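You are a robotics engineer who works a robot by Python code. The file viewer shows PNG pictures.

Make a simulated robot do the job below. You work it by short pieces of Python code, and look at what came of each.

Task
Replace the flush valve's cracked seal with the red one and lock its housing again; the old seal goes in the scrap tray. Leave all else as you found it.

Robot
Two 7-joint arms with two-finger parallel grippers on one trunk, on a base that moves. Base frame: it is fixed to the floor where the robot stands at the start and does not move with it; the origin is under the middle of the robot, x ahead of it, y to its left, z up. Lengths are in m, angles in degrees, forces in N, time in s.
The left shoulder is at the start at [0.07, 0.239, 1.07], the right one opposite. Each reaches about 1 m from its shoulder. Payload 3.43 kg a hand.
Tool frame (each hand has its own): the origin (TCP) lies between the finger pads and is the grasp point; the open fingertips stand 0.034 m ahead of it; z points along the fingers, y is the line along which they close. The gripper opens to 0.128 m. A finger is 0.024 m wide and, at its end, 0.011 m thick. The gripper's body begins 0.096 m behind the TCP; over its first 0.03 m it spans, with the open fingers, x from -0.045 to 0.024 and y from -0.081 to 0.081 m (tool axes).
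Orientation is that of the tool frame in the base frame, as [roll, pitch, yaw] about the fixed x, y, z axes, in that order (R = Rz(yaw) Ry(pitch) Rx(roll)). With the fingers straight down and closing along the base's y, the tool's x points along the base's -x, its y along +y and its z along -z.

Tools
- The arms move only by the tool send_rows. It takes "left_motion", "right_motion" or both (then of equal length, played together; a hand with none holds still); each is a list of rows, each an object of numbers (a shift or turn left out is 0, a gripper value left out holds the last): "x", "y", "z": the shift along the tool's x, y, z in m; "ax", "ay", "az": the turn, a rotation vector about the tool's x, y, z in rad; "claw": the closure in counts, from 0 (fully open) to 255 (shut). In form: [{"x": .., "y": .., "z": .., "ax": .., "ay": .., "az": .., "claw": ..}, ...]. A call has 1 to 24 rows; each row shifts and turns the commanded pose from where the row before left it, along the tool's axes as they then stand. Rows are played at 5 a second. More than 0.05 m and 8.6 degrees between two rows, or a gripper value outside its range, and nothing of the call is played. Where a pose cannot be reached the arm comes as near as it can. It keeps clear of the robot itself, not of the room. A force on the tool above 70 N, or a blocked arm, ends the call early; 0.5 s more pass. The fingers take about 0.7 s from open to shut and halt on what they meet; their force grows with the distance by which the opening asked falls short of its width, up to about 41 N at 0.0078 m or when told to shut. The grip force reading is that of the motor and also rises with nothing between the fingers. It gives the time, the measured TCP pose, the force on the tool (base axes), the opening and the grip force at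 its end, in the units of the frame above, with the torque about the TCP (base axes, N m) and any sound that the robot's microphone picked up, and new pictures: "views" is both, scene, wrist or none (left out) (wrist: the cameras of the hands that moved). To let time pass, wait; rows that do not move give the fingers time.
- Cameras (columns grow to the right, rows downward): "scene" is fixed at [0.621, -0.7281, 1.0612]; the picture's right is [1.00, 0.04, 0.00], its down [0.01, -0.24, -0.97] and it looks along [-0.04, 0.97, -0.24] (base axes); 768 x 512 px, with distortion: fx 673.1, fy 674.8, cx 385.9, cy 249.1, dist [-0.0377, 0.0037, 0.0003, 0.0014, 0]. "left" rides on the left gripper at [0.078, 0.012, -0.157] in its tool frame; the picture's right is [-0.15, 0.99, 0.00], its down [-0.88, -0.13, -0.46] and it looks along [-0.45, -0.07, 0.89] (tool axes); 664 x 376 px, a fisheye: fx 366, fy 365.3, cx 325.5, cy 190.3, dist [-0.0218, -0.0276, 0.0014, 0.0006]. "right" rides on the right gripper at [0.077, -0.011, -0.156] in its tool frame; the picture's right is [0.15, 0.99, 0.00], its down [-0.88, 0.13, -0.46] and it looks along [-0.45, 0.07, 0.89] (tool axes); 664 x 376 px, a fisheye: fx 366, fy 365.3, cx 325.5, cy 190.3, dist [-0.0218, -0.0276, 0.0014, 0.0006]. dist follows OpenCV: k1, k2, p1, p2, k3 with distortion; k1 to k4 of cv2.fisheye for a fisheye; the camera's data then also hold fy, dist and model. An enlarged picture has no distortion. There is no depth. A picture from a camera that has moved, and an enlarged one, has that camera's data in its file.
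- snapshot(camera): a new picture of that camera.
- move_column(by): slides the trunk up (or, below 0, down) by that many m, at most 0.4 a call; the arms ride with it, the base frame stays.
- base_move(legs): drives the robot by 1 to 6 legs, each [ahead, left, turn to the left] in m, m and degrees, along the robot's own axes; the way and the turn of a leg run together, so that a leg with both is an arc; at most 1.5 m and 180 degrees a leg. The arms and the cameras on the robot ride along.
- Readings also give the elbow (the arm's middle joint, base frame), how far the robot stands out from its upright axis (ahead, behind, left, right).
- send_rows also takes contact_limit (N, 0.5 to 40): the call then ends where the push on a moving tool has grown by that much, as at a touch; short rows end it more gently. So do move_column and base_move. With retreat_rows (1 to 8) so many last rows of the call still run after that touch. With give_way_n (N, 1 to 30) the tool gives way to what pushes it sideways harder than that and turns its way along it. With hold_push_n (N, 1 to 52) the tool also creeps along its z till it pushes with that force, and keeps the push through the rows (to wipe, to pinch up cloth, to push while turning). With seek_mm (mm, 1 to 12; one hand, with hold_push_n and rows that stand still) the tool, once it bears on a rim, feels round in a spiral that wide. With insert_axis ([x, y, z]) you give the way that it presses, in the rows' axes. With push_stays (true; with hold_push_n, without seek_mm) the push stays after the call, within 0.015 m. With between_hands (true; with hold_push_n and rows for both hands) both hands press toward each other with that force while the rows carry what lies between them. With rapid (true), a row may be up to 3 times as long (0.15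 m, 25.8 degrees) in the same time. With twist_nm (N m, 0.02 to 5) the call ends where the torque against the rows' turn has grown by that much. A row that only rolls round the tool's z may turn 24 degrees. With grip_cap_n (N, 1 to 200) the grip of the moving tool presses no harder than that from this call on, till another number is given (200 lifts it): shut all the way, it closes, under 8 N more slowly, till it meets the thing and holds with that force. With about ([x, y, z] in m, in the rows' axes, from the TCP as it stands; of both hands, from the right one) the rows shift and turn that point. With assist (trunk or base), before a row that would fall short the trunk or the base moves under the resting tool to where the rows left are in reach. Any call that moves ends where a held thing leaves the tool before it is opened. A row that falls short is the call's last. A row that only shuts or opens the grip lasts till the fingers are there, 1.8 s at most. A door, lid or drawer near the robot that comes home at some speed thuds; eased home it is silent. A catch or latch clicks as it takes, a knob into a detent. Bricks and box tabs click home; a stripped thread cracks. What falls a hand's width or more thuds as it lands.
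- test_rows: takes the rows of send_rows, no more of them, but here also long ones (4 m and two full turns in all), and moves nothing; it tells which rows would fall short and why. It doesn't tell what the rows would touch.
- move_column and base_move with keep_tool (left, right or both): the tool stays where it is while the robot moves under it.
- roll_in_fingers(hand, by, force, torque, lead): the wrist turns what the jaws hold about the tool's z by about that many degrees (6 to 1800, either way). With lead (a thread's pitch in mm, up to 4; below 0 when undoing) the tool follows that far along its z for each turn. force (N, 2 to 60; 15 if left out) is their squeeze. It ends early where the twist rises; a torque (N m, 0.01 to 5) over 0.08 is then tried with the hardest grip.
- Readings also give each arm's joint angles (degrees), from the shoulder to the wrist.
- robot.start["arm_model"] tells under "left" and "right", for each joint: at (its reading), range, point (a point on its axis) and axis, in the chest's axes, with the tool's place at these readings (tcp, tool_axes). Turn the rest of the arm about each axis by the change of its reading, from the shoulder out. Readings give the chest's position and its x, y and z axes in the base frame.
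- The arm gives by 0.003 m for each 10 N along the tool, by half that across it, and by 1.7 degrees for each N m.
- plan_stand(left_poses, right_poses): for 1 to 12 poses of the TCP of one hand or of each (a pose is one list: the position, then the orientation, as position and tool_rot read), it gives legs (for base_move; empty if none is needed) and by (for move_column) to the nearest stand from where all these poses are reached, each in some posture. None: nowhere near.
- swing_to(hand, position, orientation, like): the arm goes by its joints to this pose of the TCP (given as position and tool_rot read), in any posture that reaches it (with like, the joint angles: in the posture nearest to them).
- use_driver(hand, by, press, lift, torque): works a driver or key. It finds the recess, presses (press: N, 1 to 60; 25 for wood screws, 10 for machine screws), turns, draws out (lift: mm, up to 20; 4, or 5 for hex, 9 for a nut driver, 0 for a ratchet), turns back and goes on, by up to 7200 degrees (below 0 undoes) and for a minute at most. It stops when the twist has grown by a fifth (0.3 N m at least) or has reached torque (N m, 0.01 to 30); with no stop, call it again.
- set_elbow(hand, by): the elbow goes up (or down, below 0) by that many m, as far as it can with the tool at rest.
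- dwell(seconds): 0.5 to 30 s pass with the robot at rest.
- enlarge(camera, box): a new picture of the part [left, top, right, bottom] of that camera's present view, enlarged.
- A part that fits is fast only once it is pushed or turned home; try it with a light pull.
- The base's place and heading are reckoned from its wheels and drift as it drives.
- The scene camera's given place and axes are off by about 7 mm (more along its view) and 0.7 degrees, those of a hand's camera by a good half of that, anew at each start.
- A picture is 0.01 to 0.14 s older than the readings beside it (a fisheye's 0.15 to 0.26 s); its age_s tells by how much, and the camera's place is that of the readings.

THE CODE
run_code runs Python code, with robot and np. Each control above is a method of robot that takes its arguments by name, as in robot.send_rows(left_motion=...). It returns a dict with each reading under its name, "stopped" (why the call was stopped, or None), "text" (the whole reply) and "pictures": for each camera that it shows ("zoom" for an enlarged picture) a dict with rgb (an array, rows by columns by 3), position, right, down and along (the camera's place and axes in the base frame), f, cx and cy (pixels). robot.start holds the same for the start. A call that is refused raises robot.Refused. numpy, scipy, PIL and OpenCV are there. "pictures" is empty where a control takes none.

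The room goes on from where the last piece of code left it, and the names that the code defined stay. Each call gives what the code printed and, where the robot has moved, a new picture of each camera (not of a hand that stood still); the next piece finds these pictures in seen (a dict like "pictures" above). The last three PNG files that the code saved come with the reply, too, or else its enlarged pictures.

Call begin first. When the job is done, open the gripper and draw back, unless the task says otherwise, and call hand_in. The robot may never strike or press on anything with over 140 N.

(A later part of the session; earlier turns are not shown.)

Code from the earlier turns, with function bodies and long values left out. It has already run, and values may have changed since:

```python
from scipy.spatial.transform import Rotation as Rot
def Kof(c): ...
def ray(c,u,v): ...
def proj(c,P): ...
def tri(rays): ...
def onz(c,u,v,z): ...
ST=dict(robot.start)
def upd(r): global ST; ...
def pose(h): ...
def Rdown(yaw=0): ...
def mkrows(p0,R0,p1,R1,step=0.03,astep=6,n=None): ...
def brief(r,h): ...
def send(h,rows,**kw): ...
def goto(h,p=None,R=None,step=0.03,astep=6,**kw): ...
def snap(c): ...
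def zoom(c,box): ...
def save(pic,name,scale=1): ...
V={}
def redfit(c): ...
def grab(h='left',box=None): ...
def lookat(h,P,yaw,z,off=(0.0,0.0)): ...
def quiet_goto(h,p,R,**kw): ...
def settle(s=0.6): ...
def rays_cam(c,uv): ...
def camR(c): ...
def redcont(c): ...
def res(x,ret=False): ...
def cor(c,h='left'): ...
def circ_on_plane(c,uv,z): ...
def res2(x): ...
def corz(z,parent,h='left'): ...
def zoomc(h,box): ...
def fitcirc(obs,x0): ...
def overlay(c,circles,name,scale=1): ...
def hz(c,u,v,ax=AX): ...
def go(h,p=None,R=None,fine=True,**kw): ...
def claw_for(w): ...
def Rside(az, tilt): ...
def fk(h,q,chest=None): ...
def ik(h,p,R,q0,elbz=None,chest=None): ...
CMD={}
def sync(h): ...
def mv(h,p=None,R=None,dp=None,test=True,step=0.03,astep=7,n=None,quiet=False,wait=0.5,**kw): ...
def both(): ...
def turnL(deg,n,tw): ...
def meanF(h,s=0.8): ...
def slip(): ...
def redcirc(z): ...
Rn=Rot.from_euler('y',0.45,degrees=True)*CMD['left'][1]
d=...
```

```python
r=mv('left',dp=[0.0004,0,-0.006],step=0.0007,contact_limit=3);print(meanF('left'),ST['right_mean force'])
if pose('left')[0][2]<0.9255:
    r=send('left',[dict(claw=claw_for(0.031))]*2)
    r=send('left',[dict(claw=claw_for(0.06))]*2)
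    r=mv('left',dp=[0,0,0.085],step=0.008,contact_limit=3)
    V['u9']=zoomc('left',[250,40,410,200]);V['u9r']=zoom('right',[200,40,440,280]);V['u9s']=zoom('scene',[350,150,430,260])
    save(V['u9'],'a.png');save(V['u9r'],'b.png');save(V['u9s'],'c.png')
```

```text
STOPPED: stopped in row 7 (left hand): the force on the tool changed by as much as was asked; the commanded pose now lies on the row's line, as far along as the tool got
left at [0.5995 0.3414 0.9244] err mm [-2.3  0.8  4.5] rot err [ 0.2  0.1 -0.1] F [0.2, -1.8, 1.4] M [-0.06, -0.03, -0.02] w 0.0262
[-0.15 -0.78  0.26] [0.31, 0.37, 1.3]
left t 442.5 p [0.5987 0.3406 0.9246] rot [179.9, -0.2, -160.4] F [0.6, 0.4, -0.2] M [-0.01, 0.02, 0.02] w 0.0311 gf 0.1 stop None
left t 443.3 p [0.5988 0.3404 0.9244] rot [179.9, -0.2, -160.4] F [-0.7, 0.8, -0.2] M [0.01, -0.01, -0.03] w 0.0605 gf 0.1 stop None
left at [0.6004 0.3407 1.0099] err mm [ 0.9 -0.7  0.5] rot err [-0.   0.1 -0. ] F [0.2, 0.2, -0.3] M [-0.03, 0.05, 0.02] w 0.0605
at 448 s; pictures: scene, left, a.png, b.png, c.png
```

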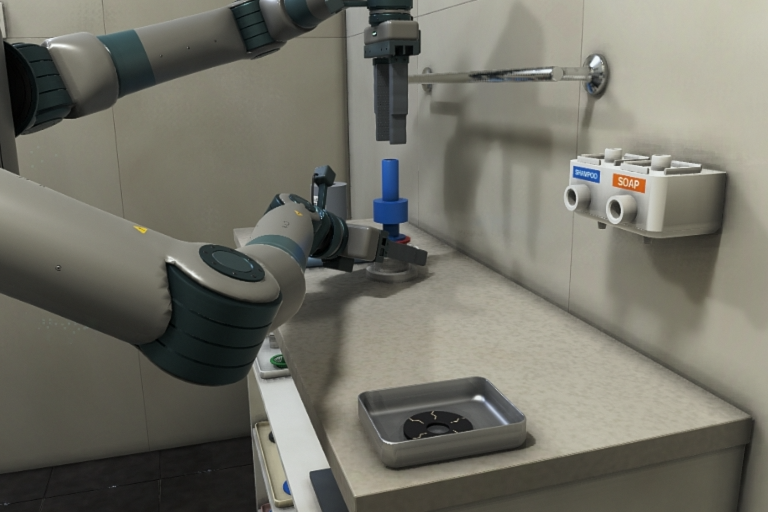

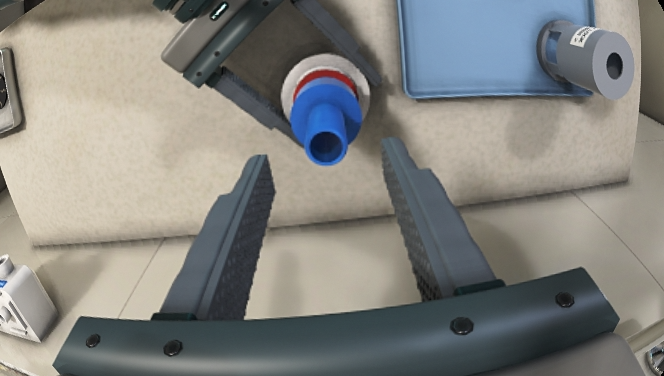

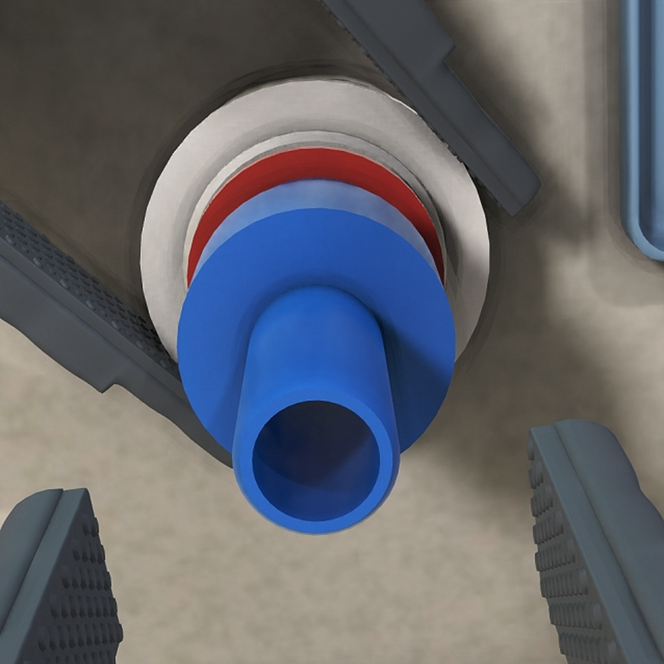

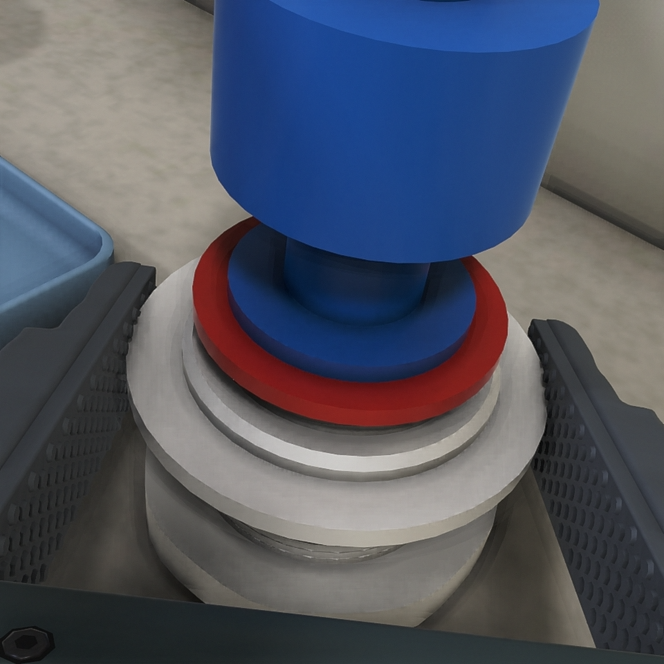

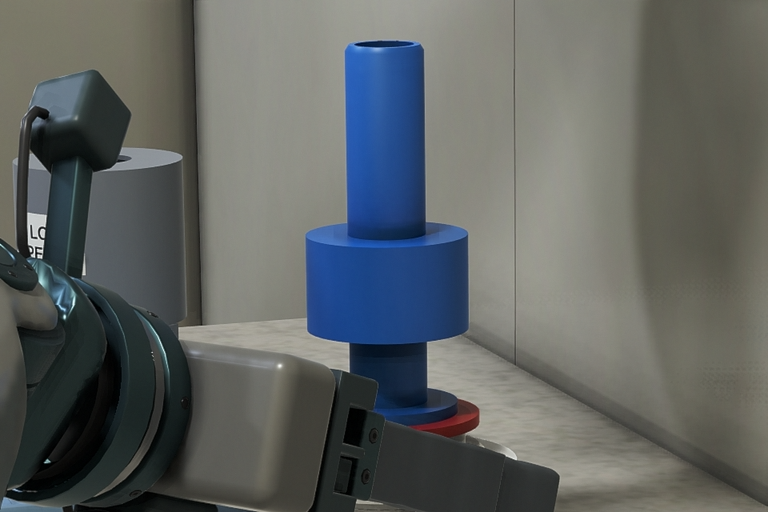

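```python
r=send('left',[dict(claw=claw_for(0.10))]*2)
r=mv('left',[0.4685,0.6105,1.01],Rdown(20),step=0.02)
r=mv('left',[0.4685,0.6105,0.925],step=0.015)
V['h1']=zoomc('left',[230,60,430,260]);save(V['h1'],'a.png')
r=mv('left',[0.4685,0.6105,0.8505],step=0.006,contact_limit=3)
V['h2']=zoomc('left',[220,60,440,320]);save(V['h2'],'b.png')
```

```text
left t 448.5 p [0.5995 0.3412 1.0106] rot [179.5, -0.2, -160.2] F [0.3, 0.5, 0.0] M [0.0, -0.02, 0.01] w 0.1003 gf 0.1 stop None
left at [0.4708 0.608  1.0112] err mm [ 2.3 -2.5  1.2] rot err [ 0.  -0.1  0. ] F [-0.1, 0.3, -0.8] M [0.0, -0.03, 0.0] w 0.1003
left at [0.4681 0.6093 0.9253] err mm [-0.4 -1.2  0.3] rot err [ 0.  -0.1  0. ] F [-0.7, 0.0, -0.6] M [-0.02, 0.02, 0.01] w 0.1003
left at [0.4685 0.6085 0.8542] err mm [ 0.  -2.   3.7] rot err [ 0.  -0.1  0. ] F [-0.7, -1.9, 0.0] M [-0.01, 0.0, 0.0] w 0.1003
at 459 s; pictures: scene, left, a.png, b.png
```

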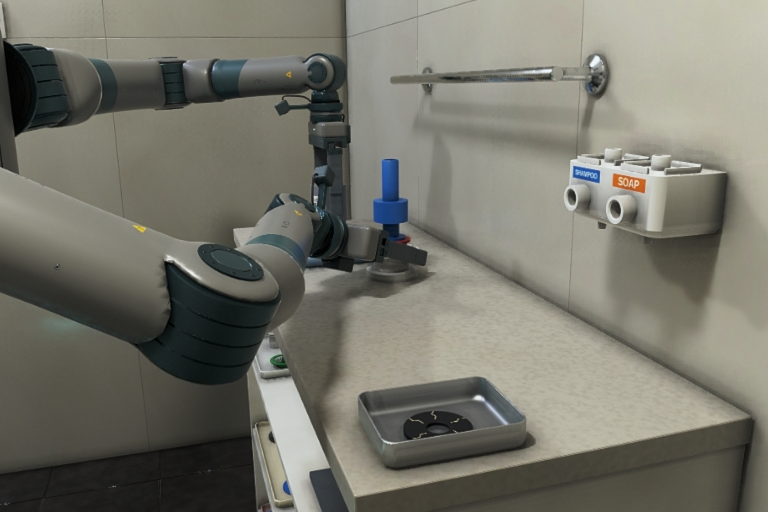

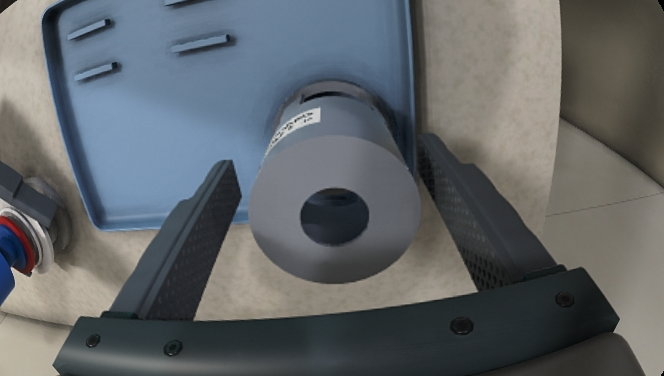

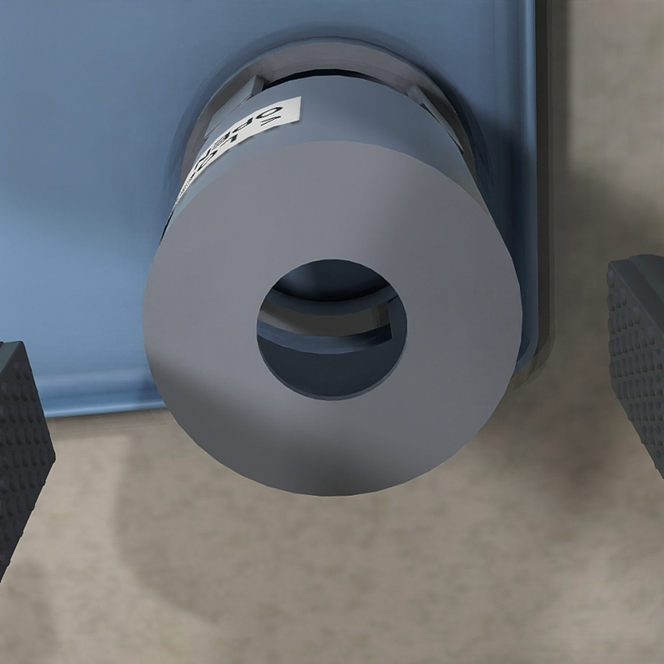

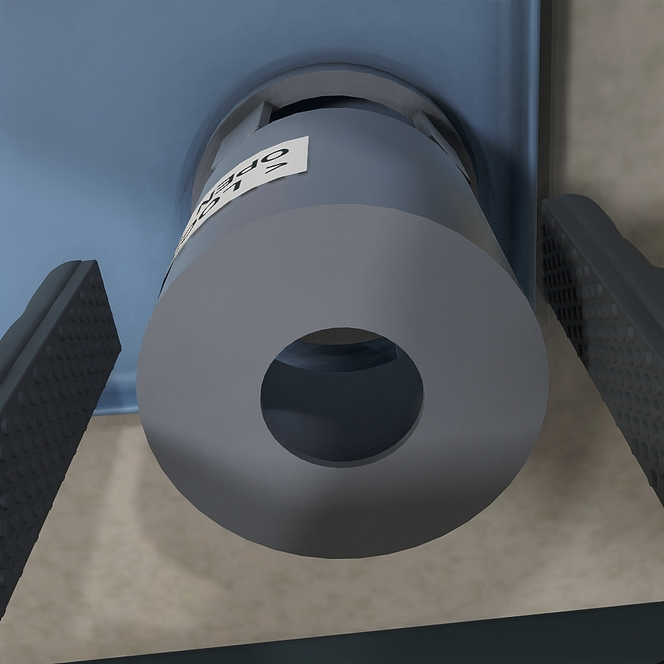

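```python
r=mv('left',dp=Rdown(20).apply([-0.0008,0.0036,0.003]),n=3,contact_limit=3)
V['h3']=zoomc('left',[220,60,440,320]);save(V['h3'],'a.png')
r=send('left',[dict(claw=claw_for(0.082))]*2)
r=send('left',[dict(claw=255)],grip_cap_n=8); settle()
r=send('left',[dict(claw=255)]*2,grip_cap_n=38); print(meanF('left'),ST['left_moment'],ST['left_grip_width'])
r=mv('left',dp=[0,0,0.025],step=0.004,contact_limit=4);print(meanF('left'))
V['h4']=zoomc('left',[220,60,440,320]);save(V['h4'],'b.png')
r=mv('left',[0.4685,0.6105,1.065],step=0.02)
r=mv('left',[0.5993,0.3415,1.065],Rdown(20),step=0.02)
V['h5']=zoomc('left',[220,20,440,300]);V['h5s']=zoom('scene',[340,60,440,220]);save(V['h5s'],'c.png')
```

```text
left at [0.4677 0.6147 0.8495] err mm [-0.3  0.5  2. ] rot err [ 0.  -0.1  0. ] F [-0.8, -0.3, -0.1] M [0.01, -0.01, 0.03] w 0.1003
left t 461.3 p [0.4675 0.6145 0.8501] rot [-179.9, 0.0, -160.0] F [-0.4, -0.2, 0.1] M [-0.01, 0.0, -0.01] w 0.0844 gf 0.1 stop None
left t 462.7 p [0.4674 0.6149 0.8499] rot [179.9, -0.1, -159.9] F [-0.7, 0.3, 0.0] M [0.0, 0.0, -0.02] w 0.0717 gf 9.1 stop None
left t 464.0 p [0.4674 0.6148 0.8499] rot [180.0, -0.1, -159.9] F [0.7, 0.5, 0.2] M [-0.01, -0.01, 0.0] w 0.0709 gf 40.3 stop None
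[-0.22  0.49  0.96] [-0.02, -0.02, 0.03] 0.0709
left at [0.4666 0.6127 0.8754] err mm [-1.4 -1.5  2.9] rot err [0.  0.2 0.1] F [-0.5, 0.4, -0.9] M [0.01, 0.03, -0.01] w 0.0709
[-0.24 -0.17 -0.74]
left at [0.4676 0.6095 1.0672] err mm [-0.9 -1.   2.2] rot err [0.  0.2 0.1] F [0.2, 0.6, -0.5] M [0.02, 0.0, 0.01] w 0.0709
left at [0.6018 0.3404 1.0634] err mm [ 2.5 -1.1 -1.6] rot err [0.  0.2 0.1] F [-0.3, -0.2, -0.7] M [-0.02, -0.02, -0.02] w 0.0709
at 475 s; pictures: scene, left, a.png, b.png, c.png
```

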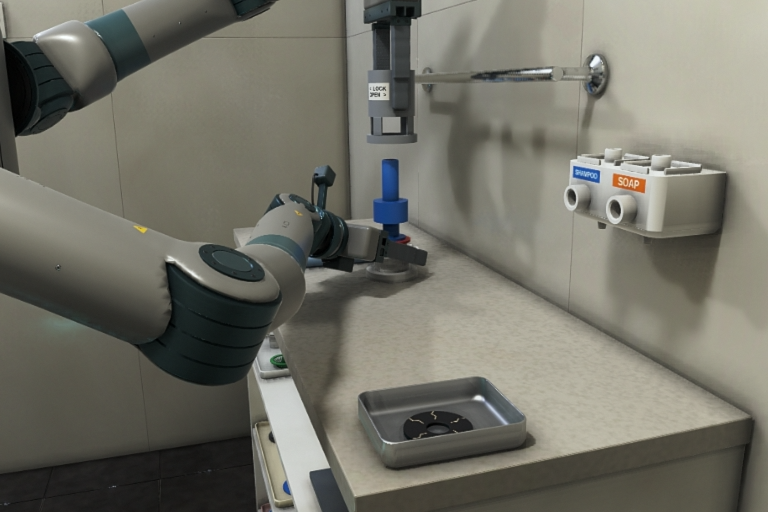

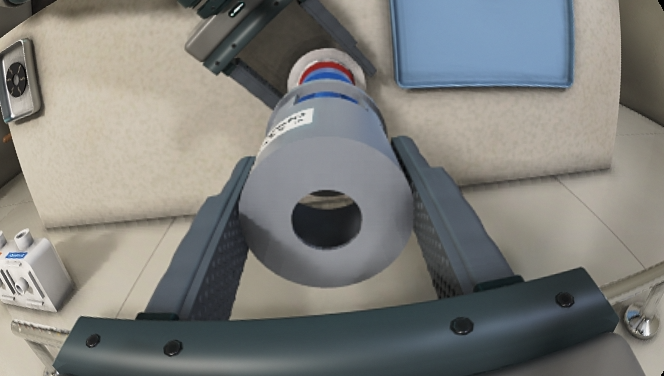

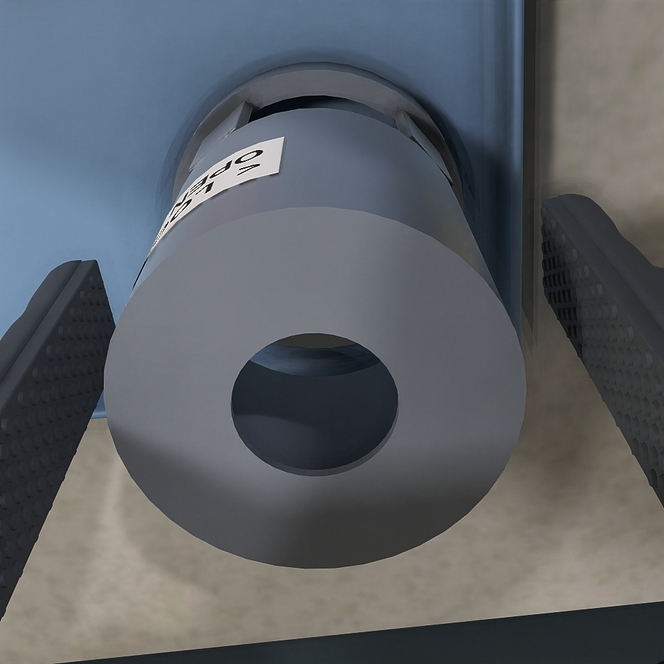

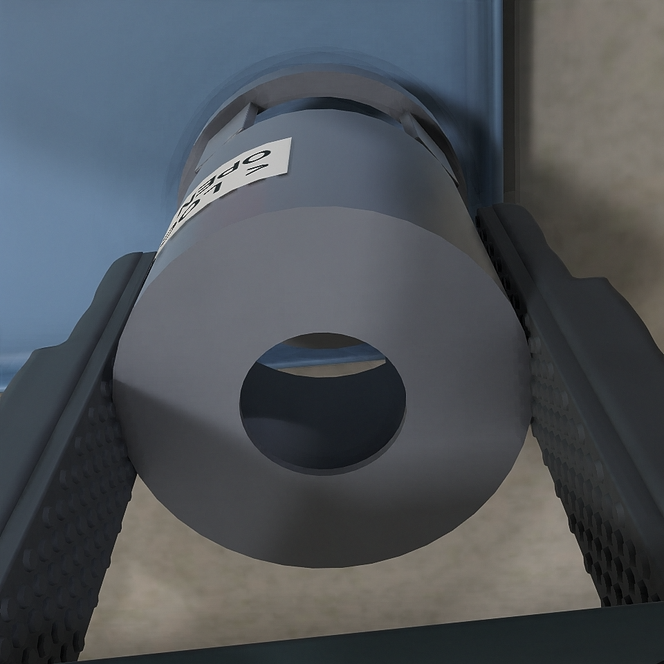

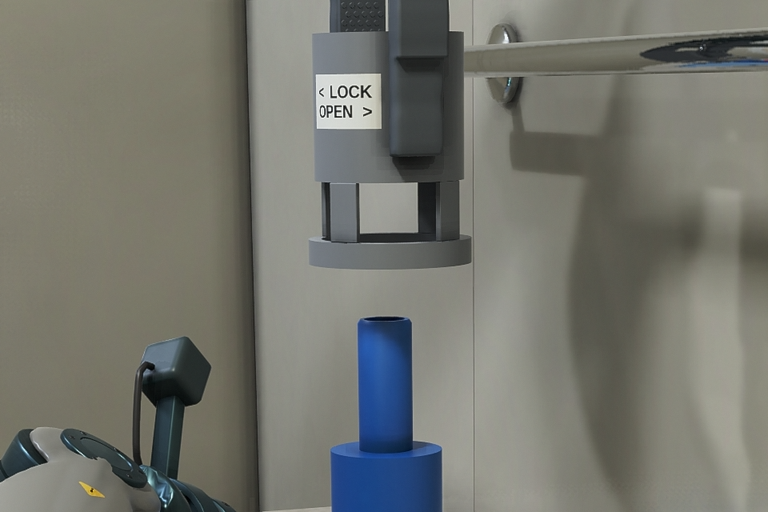

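```python
r=mv('left',[0.5975,0.3412,0.985],step=0.006,contact_limit=3)
V['h6r']=zoom('right',[200,0,460,200]);V['h6s']=zoom('scene',[350,150,430,240])
```

```text
left at [0.6005 0.3405 0.9855] err mm [ 3.  -0.7  0.5] rot err [0.  0.2 0.1] F [-0.5, 0.7, -1.2] M [0.0, -0.02, 0.03] w 0.0709
at 479 s; pictures: scene, left, 777_zoom.png, 778_zoom.png
```

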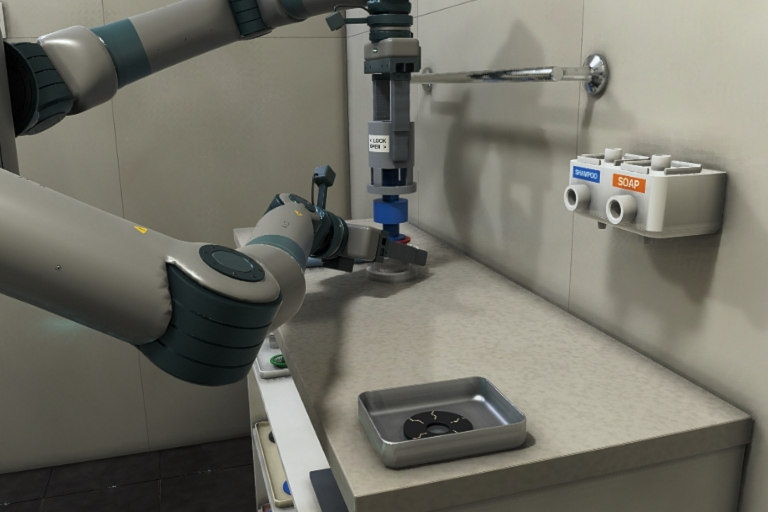

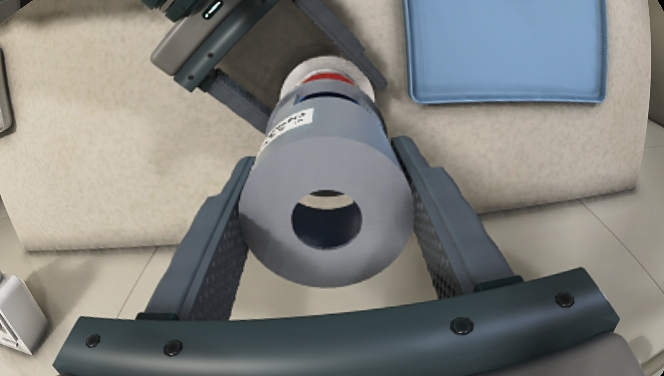

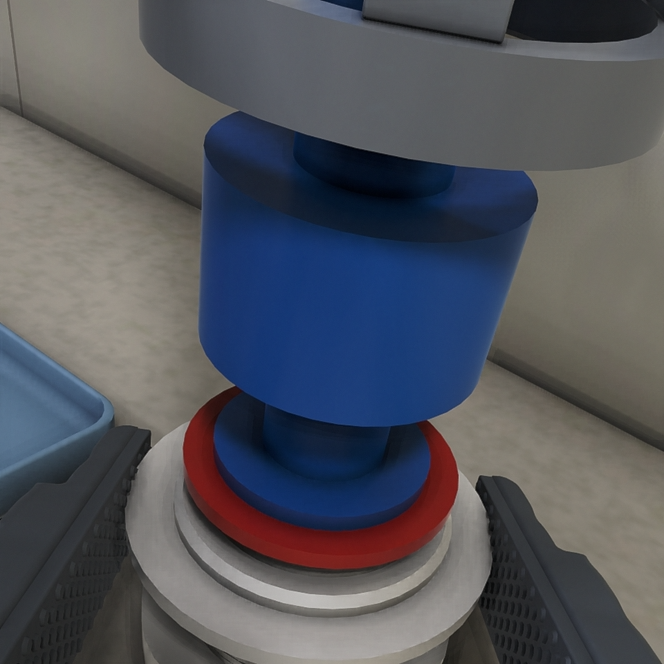

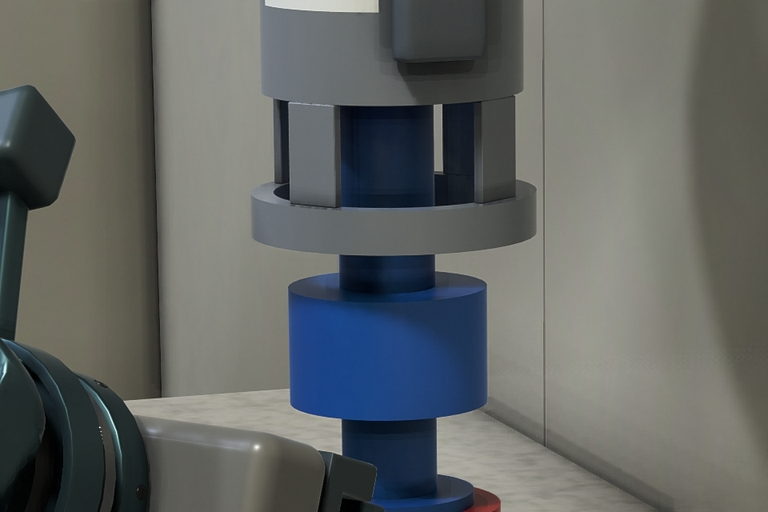

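```python
r=mv('left',dp=[-0.002,0.0005,-0.049],step=0.003,contact_limit=3)
V['h7']=zoomc('left',[220,60,440,320]);V['h7r']=zoom('right',[190,40,460,290]);V['h7s']=zoom('scene',[350,170,430,260])
```

```text
left at [0.5976 0.3409 0.936 ] err mm [ 2.1 -0.8  0. ] rot err [0.  0.2 0.1] F [-0.2, 0.0, -0.4] M [-0.02, 0.0, 0.0] w 0.0709
at 484 s; pictures: scene, left, 784_zoom.png, 785_zoom.png, 786_zoom.png
```

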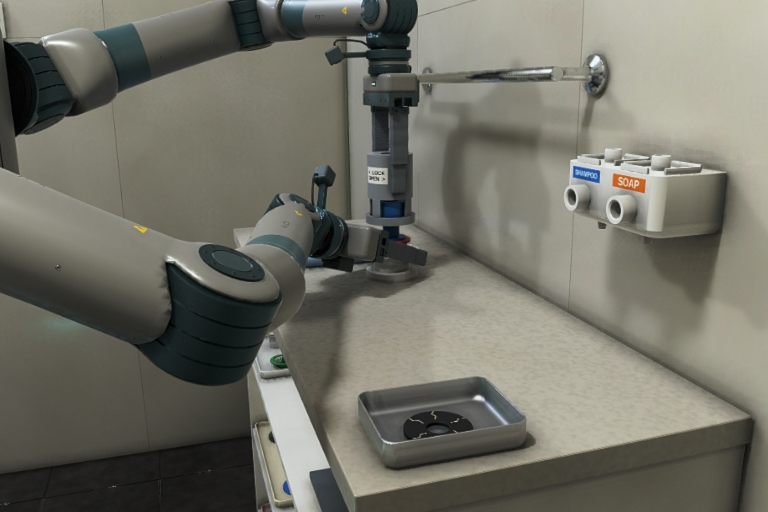

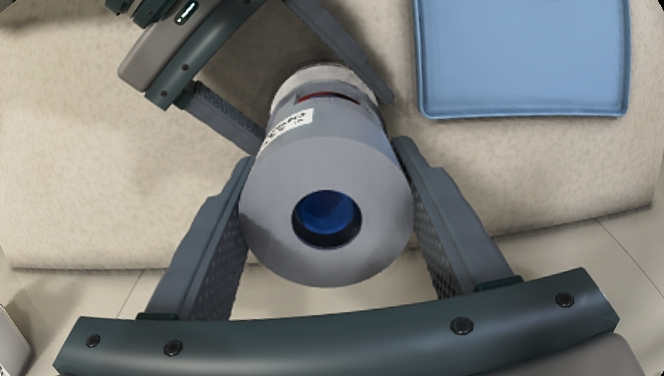

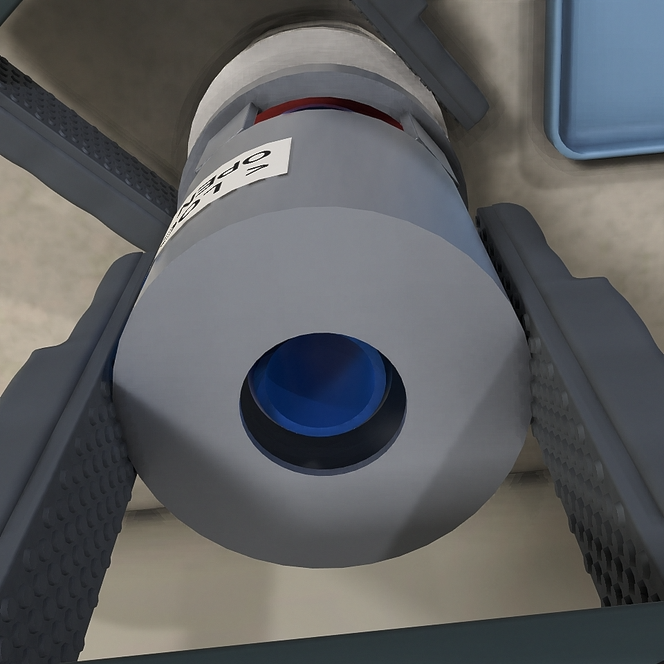

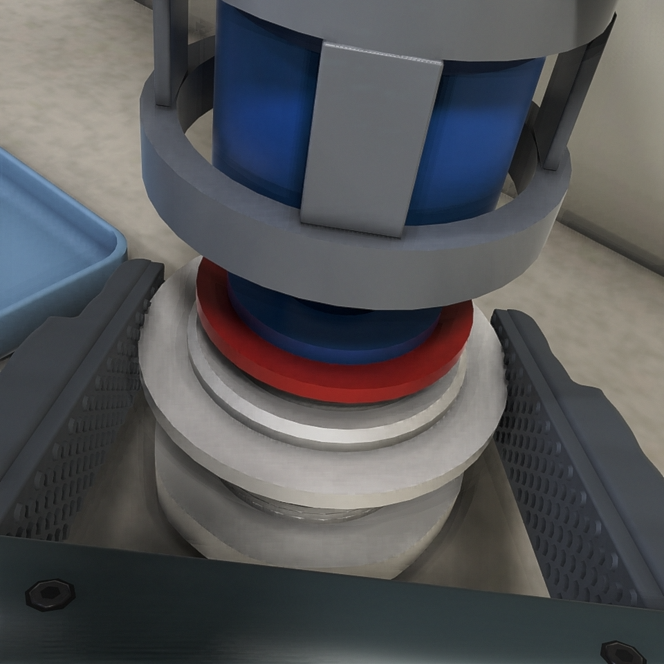

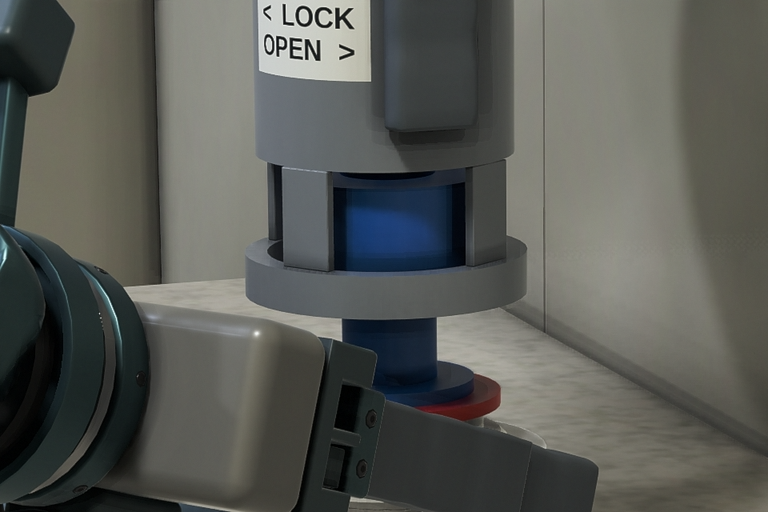

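```python
r=mv('left',dp=[0.0004,0,-0.015],step=0.001,contact_limit=3);print(meanF('left'))
V['h8']=zoomc('left',[220,60,440,320]);save(V['h8'],'a.png')
OFF=np.array([-0.0015,0,0])
def rot_about(h,deg,dz=0,n=None,**kw):
    # CCW from above by deg about housing axis
    p0,R0=CMD[h];c0=p0+R0.apply(OFF)
    n=n or max(1,int(np.ceil(abs(deg)/3)))
    rows=[];p,R=p0,R0
    for i in range(1,n+1):
        R1=Rot.from_euler('z',deg*i/n,degrees=True)*R0; p1=c0+[0,0,dz*i/n]-R1.apply(OFF)
        rows+=mkrows(p,R,p1,R1,n=1);p,R=p1,R1
    r=upd(robot.send_rows(**{h+'_motion':rows},**kw))
    for l in r['text'].split('\n'):
        if any(w in l.lower() for w in('sound','click','heard','thud')): print('   >',l)
    if r['stopped']: print('STOPPED',r['stopped']);settle();sync(h)
    else: CMD[h]=(p,R)
    both();return r
if not r['stopped']:
    for i in range(4):
        r=rot_about('left',15.5,n=6,twist_nm=0.3)
        if r['stopped']:break
    print(meanF('left'))
V['h9']=zoomc('left',[220,60,440,320]);V['h9r']=zoom('right',[190,40,460,290]);V['h9s']=zoom('scene',[350,170,430,260]);save(V['h9'],'a.png');save(V['h9r'],'b.png');save(V['h9s'],'c.png')
```

```text
left at [0.5977 0.3412 0.9226] err mm [ 1.8 -0.5  1.6] rot err [0.  0.2 0.1] F [-0.7, 0.1, -0.3] M [-0.01, -0.01, 0.01] w 0.0709
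[-0.16 -0.01 -0.87]
  L [0.5979 0.3409 0.9231] [179.6, 0.1, -144.4] [1.1, -1.1, -0.3] [0.0, 0.02, -0.03]  R [0.5927 0.3327 0.8021] [-1.0, -0.3, 1.6] [-0.04, 0.09, 0.03]
  L [0.5976 0.3408 0.9225] [179.8, -0.1, -129.0] [0.2, 0.3, -1.1] [0.01, 0.02, -0.05]  R [0.5927 0.3327 0.8021] [1.4, 2.3, 2.1] [0.01, -0.14, 0.02]
  L [0.598  0.3406 0.9226] [180.0, -0.2, -113.4] [0.8, 0.2, -0.4] [-0.02, -0.01, 0.02]  R [0.5927 0.3327 0.8021] [-0.4, -1.2, 1.1] [-0.05, 0.13, 0.0]
  L [0.5991 0.3397 0.9215] [179.9, -0.1, -98.1] [0.4, 0.2, -1.1] [-0.01, -0.01, 0.0]  R [0.5928 0.3327 0.8021] [0.1, 0.6, 1.1] [0.05, -0.15, 0.0]
[-0.49 -0.25 -0.72]
at 496 s; pictures: scene, left, a.png, b.png, c.png
```

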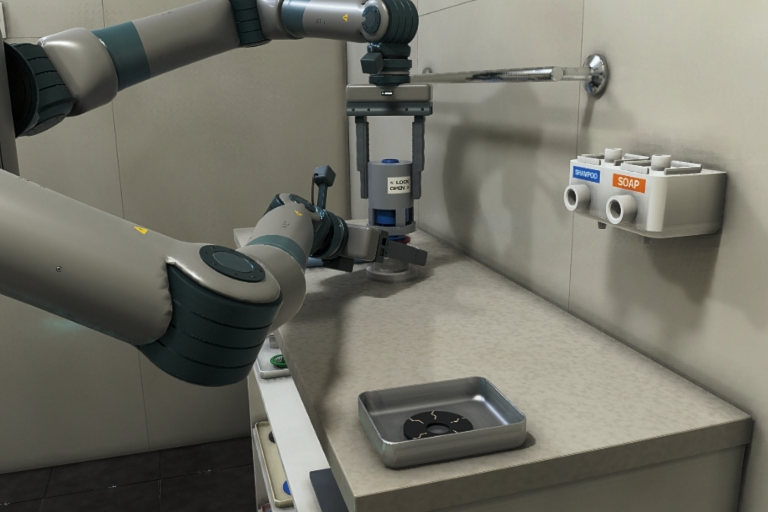

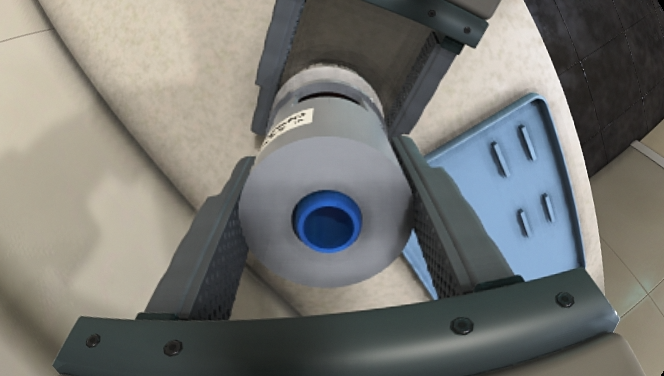

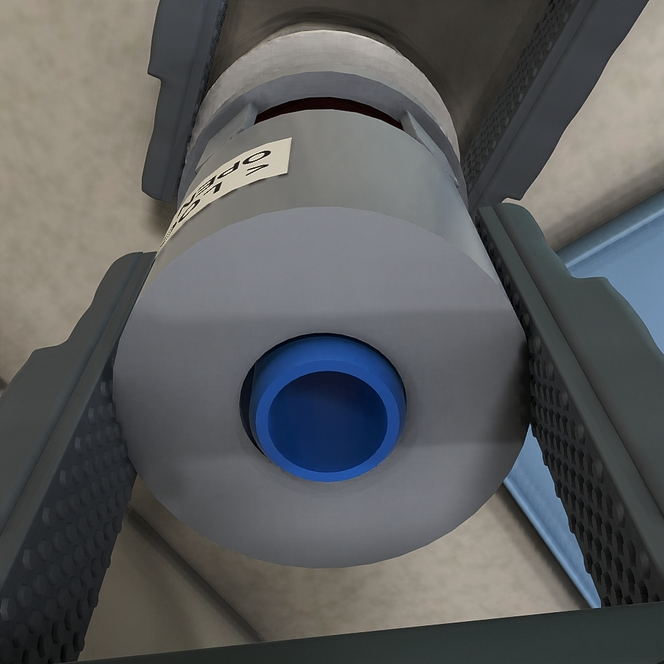

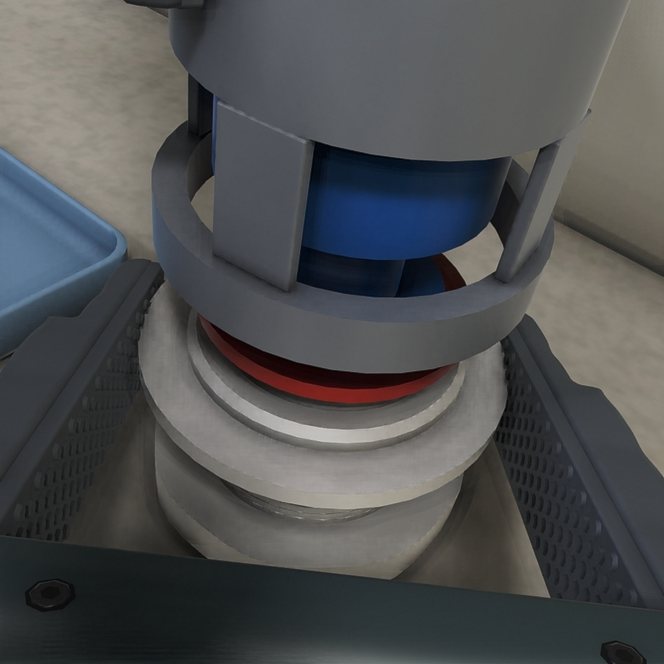

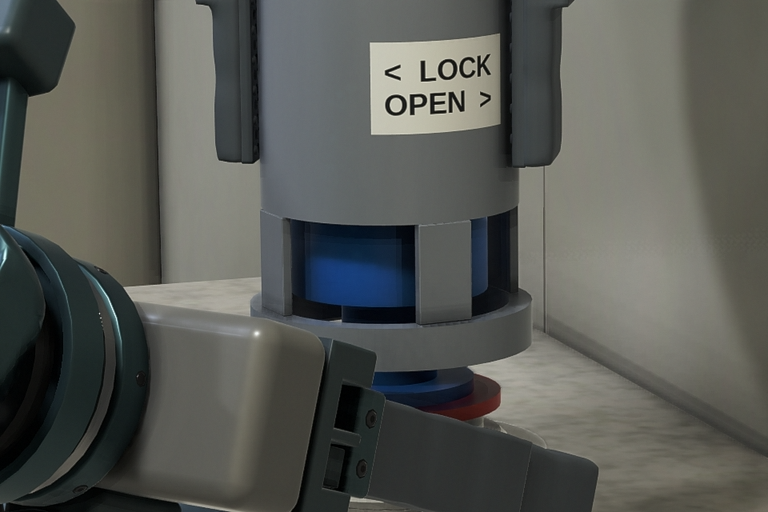

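```python
ref=snap('left')['rgb'].astype(float)
d=np.array([-0.0004,0.0008])
for i in range(10):
    zc=pose('left')[0][2]
    if zc<0.8965: break
    r=mv('left',dp=[d[0],d[1],-0.004],step=0.001,contact_limit=4,wait=0,quiet=True,test=False)
    f=meanF('left',0.6);s_=slip();print(pose('left')[0],f,ST['left_moment'],ST['right_mean force'],s_)
    d=np.clip(f[:2]*0.0005,-0.001,0.001)*(np.abs(f[:2])>0.7)
    if r['stopped'] or abs(s_[1])>1: break
V['h10r']=zoom('right',[190,40,460,290]);V['h10s']=zoom('scene',[350,190,430,280])
```

```text
[0.599  0.3416 0.9193] [ 0.15 -0.23 -0.45] [-0.03, 0.02, 0.01] [0.19, -0.11, 1.59] (0, 0, 0.98)
[0.5985 0.3411 0.9141] [ 0.02  0.07 -0.94] [0.01, 0.01, -0.01] [0.68, -0.23, 1.42] (0, 0, 0.98)
[0.5992 0.3408 0.9113] [ 0.06 -0.02 -0.13] [-0.01, -0.01, -0.05] [0.17, -0.13, 1.76] (0, 0, 0.98)
[0.5987 0.3404 0.9082] [ 0.11 -0.06 -0.78] [0.03, -0.01, 0.02] [0.06, -0.31, 1.39] (0, 0, 0.98)
[0.5966 0.3402 0.9026] [-0.09  0.12 -0.87] [0.01, 0.03, -0.02] [0.24, -0.18, 1.61] (0, 0, 0.97)
[0.5982 0.3404 0.8975] [-0.27 -0.26 -1.1 ] [0.03, -0.03, 0.03] [-0.14, 0.03, 1.41] (0, 0, 0.98)
[0.5998 0.3397 0.8942] [ 0.18  0.32 -0.48] [-0.03, 0.01, 0.02] [-0.47, -0.07, 1.44] (0, 0, 0.97)
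at 510 s; pictures: scene, left, 826_zoom.png, 827_zoom.png
```

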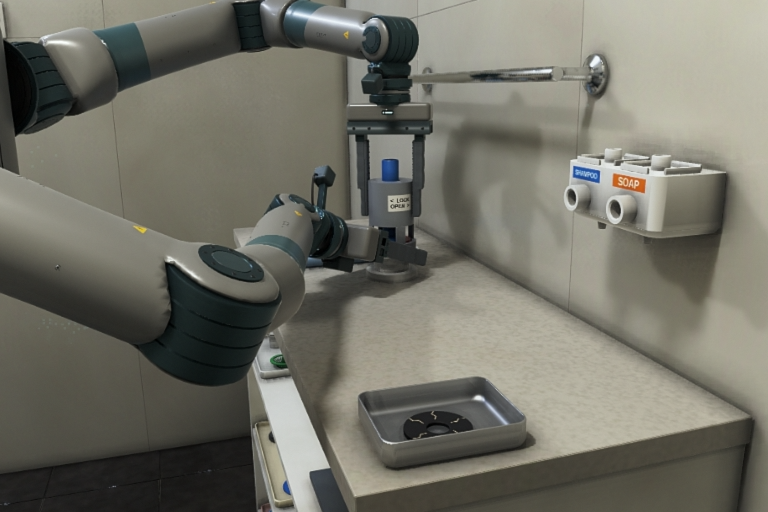

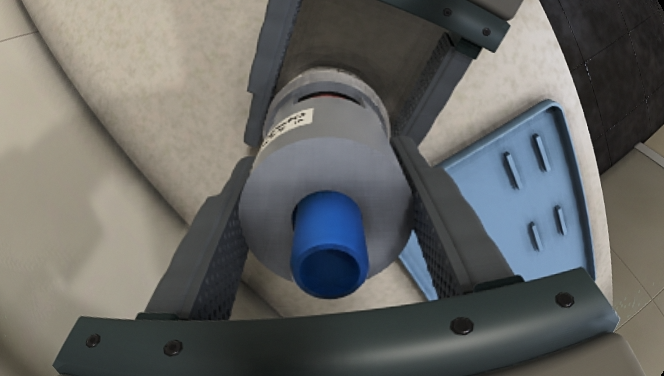

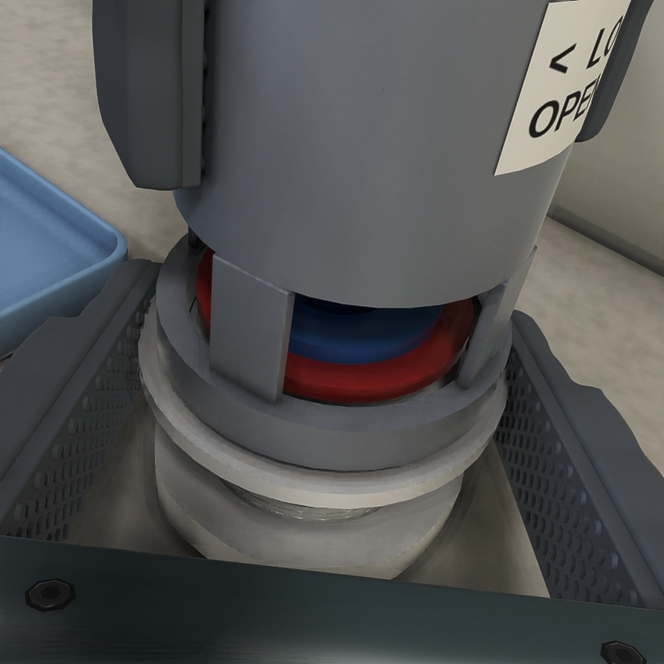

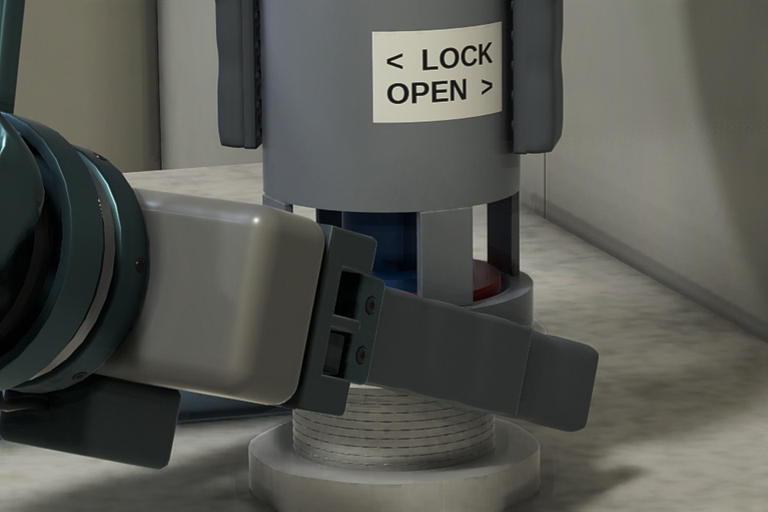

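```python
r=mv('left',dp=[0,0,-0.004],step=0.0006,contact_limit=4);f=meanF('left');print(f,ST['right_mean force'],slip())
for i in range(3):
    if f[2]>2.0: break
    r=mv('left',dp=[0,0,-0.0007],n=1,wait=0,quiet=True);f=meanF('left');print(pose('left')[0],f,ST['right_mean force'])
V['h11r']=zoom('right',[190,40,460,290])
for i in range(6):
    r=rot_about('left',-5,n=4,twist_nm=0.4)
    if r['stopped']:break
print(slip())
V['h12r']=zoom('right',[190,40,460,290])
```

```text
STOPPED: stopped in row 7 (left hand): the force on the tool changed by as much as was asked; the commanded pose now lies on the row's line, as far along as the tool got
left at [0.5986 0.3406 0.8932] err mm [ 1.9 -0.9  4.2] rot err [ 0.2 -0.  -0.1] F [0.8, -0.7, 1.9] M [0.09, -0.01, -0.02] w 0.0709
[ 0.42 -0.76  0.88] [-0.03, 0.82, 1.15] (0, 0, 0.97)
[0.5981 0.3409 0.8933] [ 2.32 -1.57  2.99] [-0.12, 1.42, 1.26]
  L [0.5982 0.3407 0.8931] [-179.9, 0.2, -102.6] [1.1, -0.4, 2.6] [0.07, 0.05, 0.05]  R [0.5924 0.3325 0.8023] [-0.8, -0.5, 1.4] [-0.02, -0.06, -0.08]
  L [0.5983 0.3407 0.893 ] [-179.9, 0.1, -107.6] [-0.4, -0.5, 0.8] [0.05, -0.04, 0.08]  R [0.5925 0.3325 0.8022] [0.0, 1.2, 0.6] [0.03, 0.0, -0.04]
  L [0.5986 0.3411 0.893 ] [180.0, -0.1, -112.8] [-0.9, -2.1, 1.3] [-0.04, -0.08, 0.07]  R [0.5928 0.3326 0.8024] [0.1, 1.1, 0.1] [-0.01, 0.09, -0.02]
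  L [0.5985 0.3406 0.8928] [180.0, 0.3, -117.6] [-0.6, -0.6, 1.5] [0.04, -0.05, 0.09]  R [0.5928 0.3325 0.8022] [-0.6, 0.6, 1.3] [0.08, 0.05, -0.06]
  L [0.5985 0.3407 0.8927] [180.0, 0.2, -122.6] [-0.7, -0.8, 2.6] [0.08, -0.02, 0.08]  R [0.5928 0.3325 0.8022] [0.6, 1.0, 1.2] [0.03, 0.06, -0.05]
  L [0.5982 0.3406 0.8927] [-180.0, 0.4, -127.5] [1.3, -0.3, -1.2] [0.05, -0.09, 0.09]  R [0.5926 0.3325 0.8022] [-0.8, 0.6, 0.9] [0.02, -0.02, -0.08]
(0, 0, 0.95)
at 522 s; pictures: scene, left, 837_zoom.png, 845_zoom.png
```

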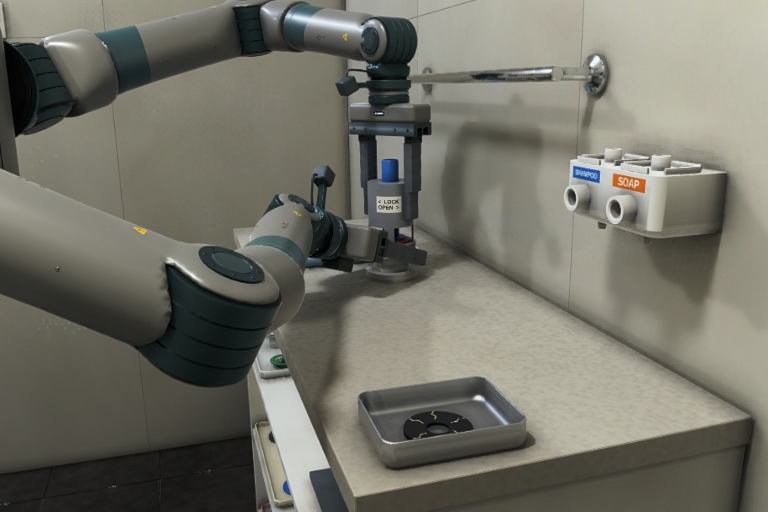

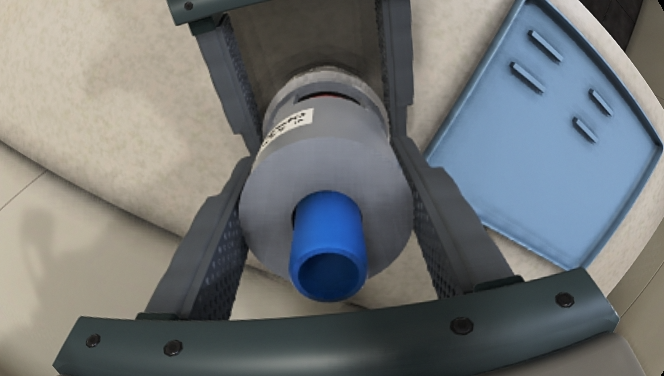

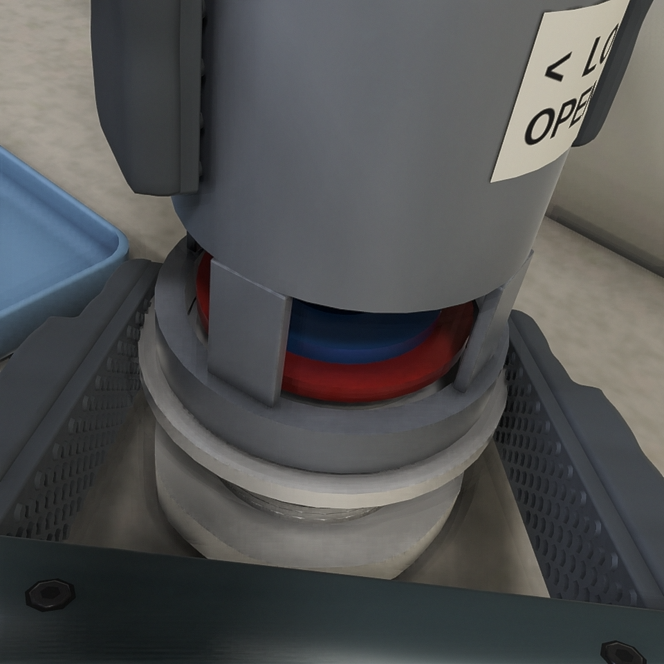

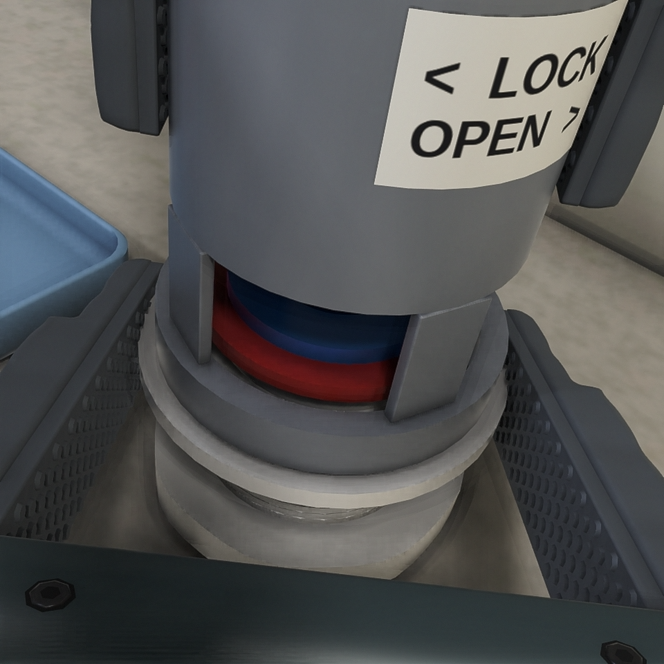

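```python
for i in range(16):
    yaw=(ST['left_tool_rot'][2]+180+180)%360-180
    stp=-5 if yaw>5 else -3
    r=rot_about('left',stp,dz=stp/90*0.0016,n=4 if yaw>5 else 3,twist_nm=0.4)
    if r['stopped'] or abs(r['left_moment'][2])>0.5 or yaw+stp<-16:break
print(slip())
V['h13r']=zoom('right',[190,40,460,290])
```

```text
L [0.5986 0.3406 0.8923] [179.9, 0.3, -132.7] [-0.4, 0.1, -1.8] [-0.01, -0.02, 0.05]  R [0.593  0.3322 0.8022] [1.2, -1.0, 1.5] [0.08, 0.08, -0.01]
  L [0.5986 0.3406 0.8922] [-180.0, 0.2, -137.7] [-0.7, 0.1, 0.2] [0.05, -0.02, 0.05]  R [0.593  0.3323 0.8022] [1.2, -0.8, 1.1] [0.08, 0.06, -0.11]
  L [0.5976 0.3404 0.8919] [180.0, 0.3, -142.7] [1.3, 0.6, 0.4] [0.03, -0.09, 0.01]  R [0.5924 0.3323 0.8022] [-0.7, -2.5, 2.1] [0.04, 0.09, -0.04]
  L [0.5978 0.3407 0.8919] [180.0, 0.1, -147.9] [0.2, -0.5, 1.2] [0.05, -0.25, 0.04]  R [0.5924 0.3325 0.8023] [-0.5, -0.9, 1.5] [0.01, 0.11, -0.05]
  L [0.5985 0.3397 0.8919] [-179.9, 0.2, -152.8] [0.0, -1.7, -0.6] [0.09, -0.05, 0.05]  R [0.5928 0.3327 0.8023] [-0.3, 1.4, 2.2] [0.05, 0.06, -0.09]
  L [0.5995 0.3404 0.8926] [179.9, 0.2, -157.9] [-0.8, 0.6, -1.1] [0.01, -0.13, 0.07]  R [0.5929 0.332  0.8023] [0.7, 0.0, 1.2] [0.07, 0.05, -0.06]
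  L [0.5993 0.3405 0.8925] [180.0, 0.2, -162.4] [-1.3, 1.5, -0.4] [0.03, -0.1, 0.07]  R [0.5929 0.3321 0.8022] [1.0, -0.6, 2.0] [0.07, 0.08, -0.12]
  L [0.5983 0.3408 0.8913] [-179.8, 0.1, -167.3] [-1.4, -1.1, -3.5] [-0.06, -0.07, 0.25]  R [0.5929 0.3326 0.8024] [0.7, 0.5, 2.1] [0.01, 0.13, -0.23]
  L [0.598  0.3406 0.8912] [179.9, 0.1, -172.1] [-1.4, -0.6, -0.2] [0.07, -0.06, 0.29]  R [0.5928 0.3326 0.8023] [0.4, 1.3, 1.3] [0.02, 0.08, -0.25]
  L [0.5984 0.3405 0.8911] [180.0, 0.0, -177.4] [-0.4, 0.8, 0.3] [0.08, -0.21, 0.41]  R [0.5929 0.3325 0.8023] [0.1, 0.8, 1.8] [0.07, 0.1, -0.33]
  L [0.5983 0.3405 0.8911] [180.0, 0.1, 179.3] [-0.8, -0.2, 0.4] [0.02, -0.09, 0.45]  R [0.5929 0.3324 0.8023] [0.5, -0.3, 2.4] [0.06, 0.1, -0.41]
  L [0.5985 0.3406 0.8911] [-180.0, 0.1, 176.4] [-0.4, 0.5, 0.5] [0.07, -0.26, 0.46]  R [0.593  0.3325 0.8024] [2.2, 1.2, 2.0] [0.0, 0.18, -0.42]
  L [0.5982 0.3405 0.891 ] [180.0, 0.1, 173.6] [0.1, -0.2, 0.2] [0.02, -0.2, 0.51]  R [0.5928 0.3324 0.8023] [-0.1, -0.2, 0.9] [0.07, 0.03, -0.45]
(0, 0, 0.81)
at 538 s; pictures: scene, left, 861_zoom.png
```

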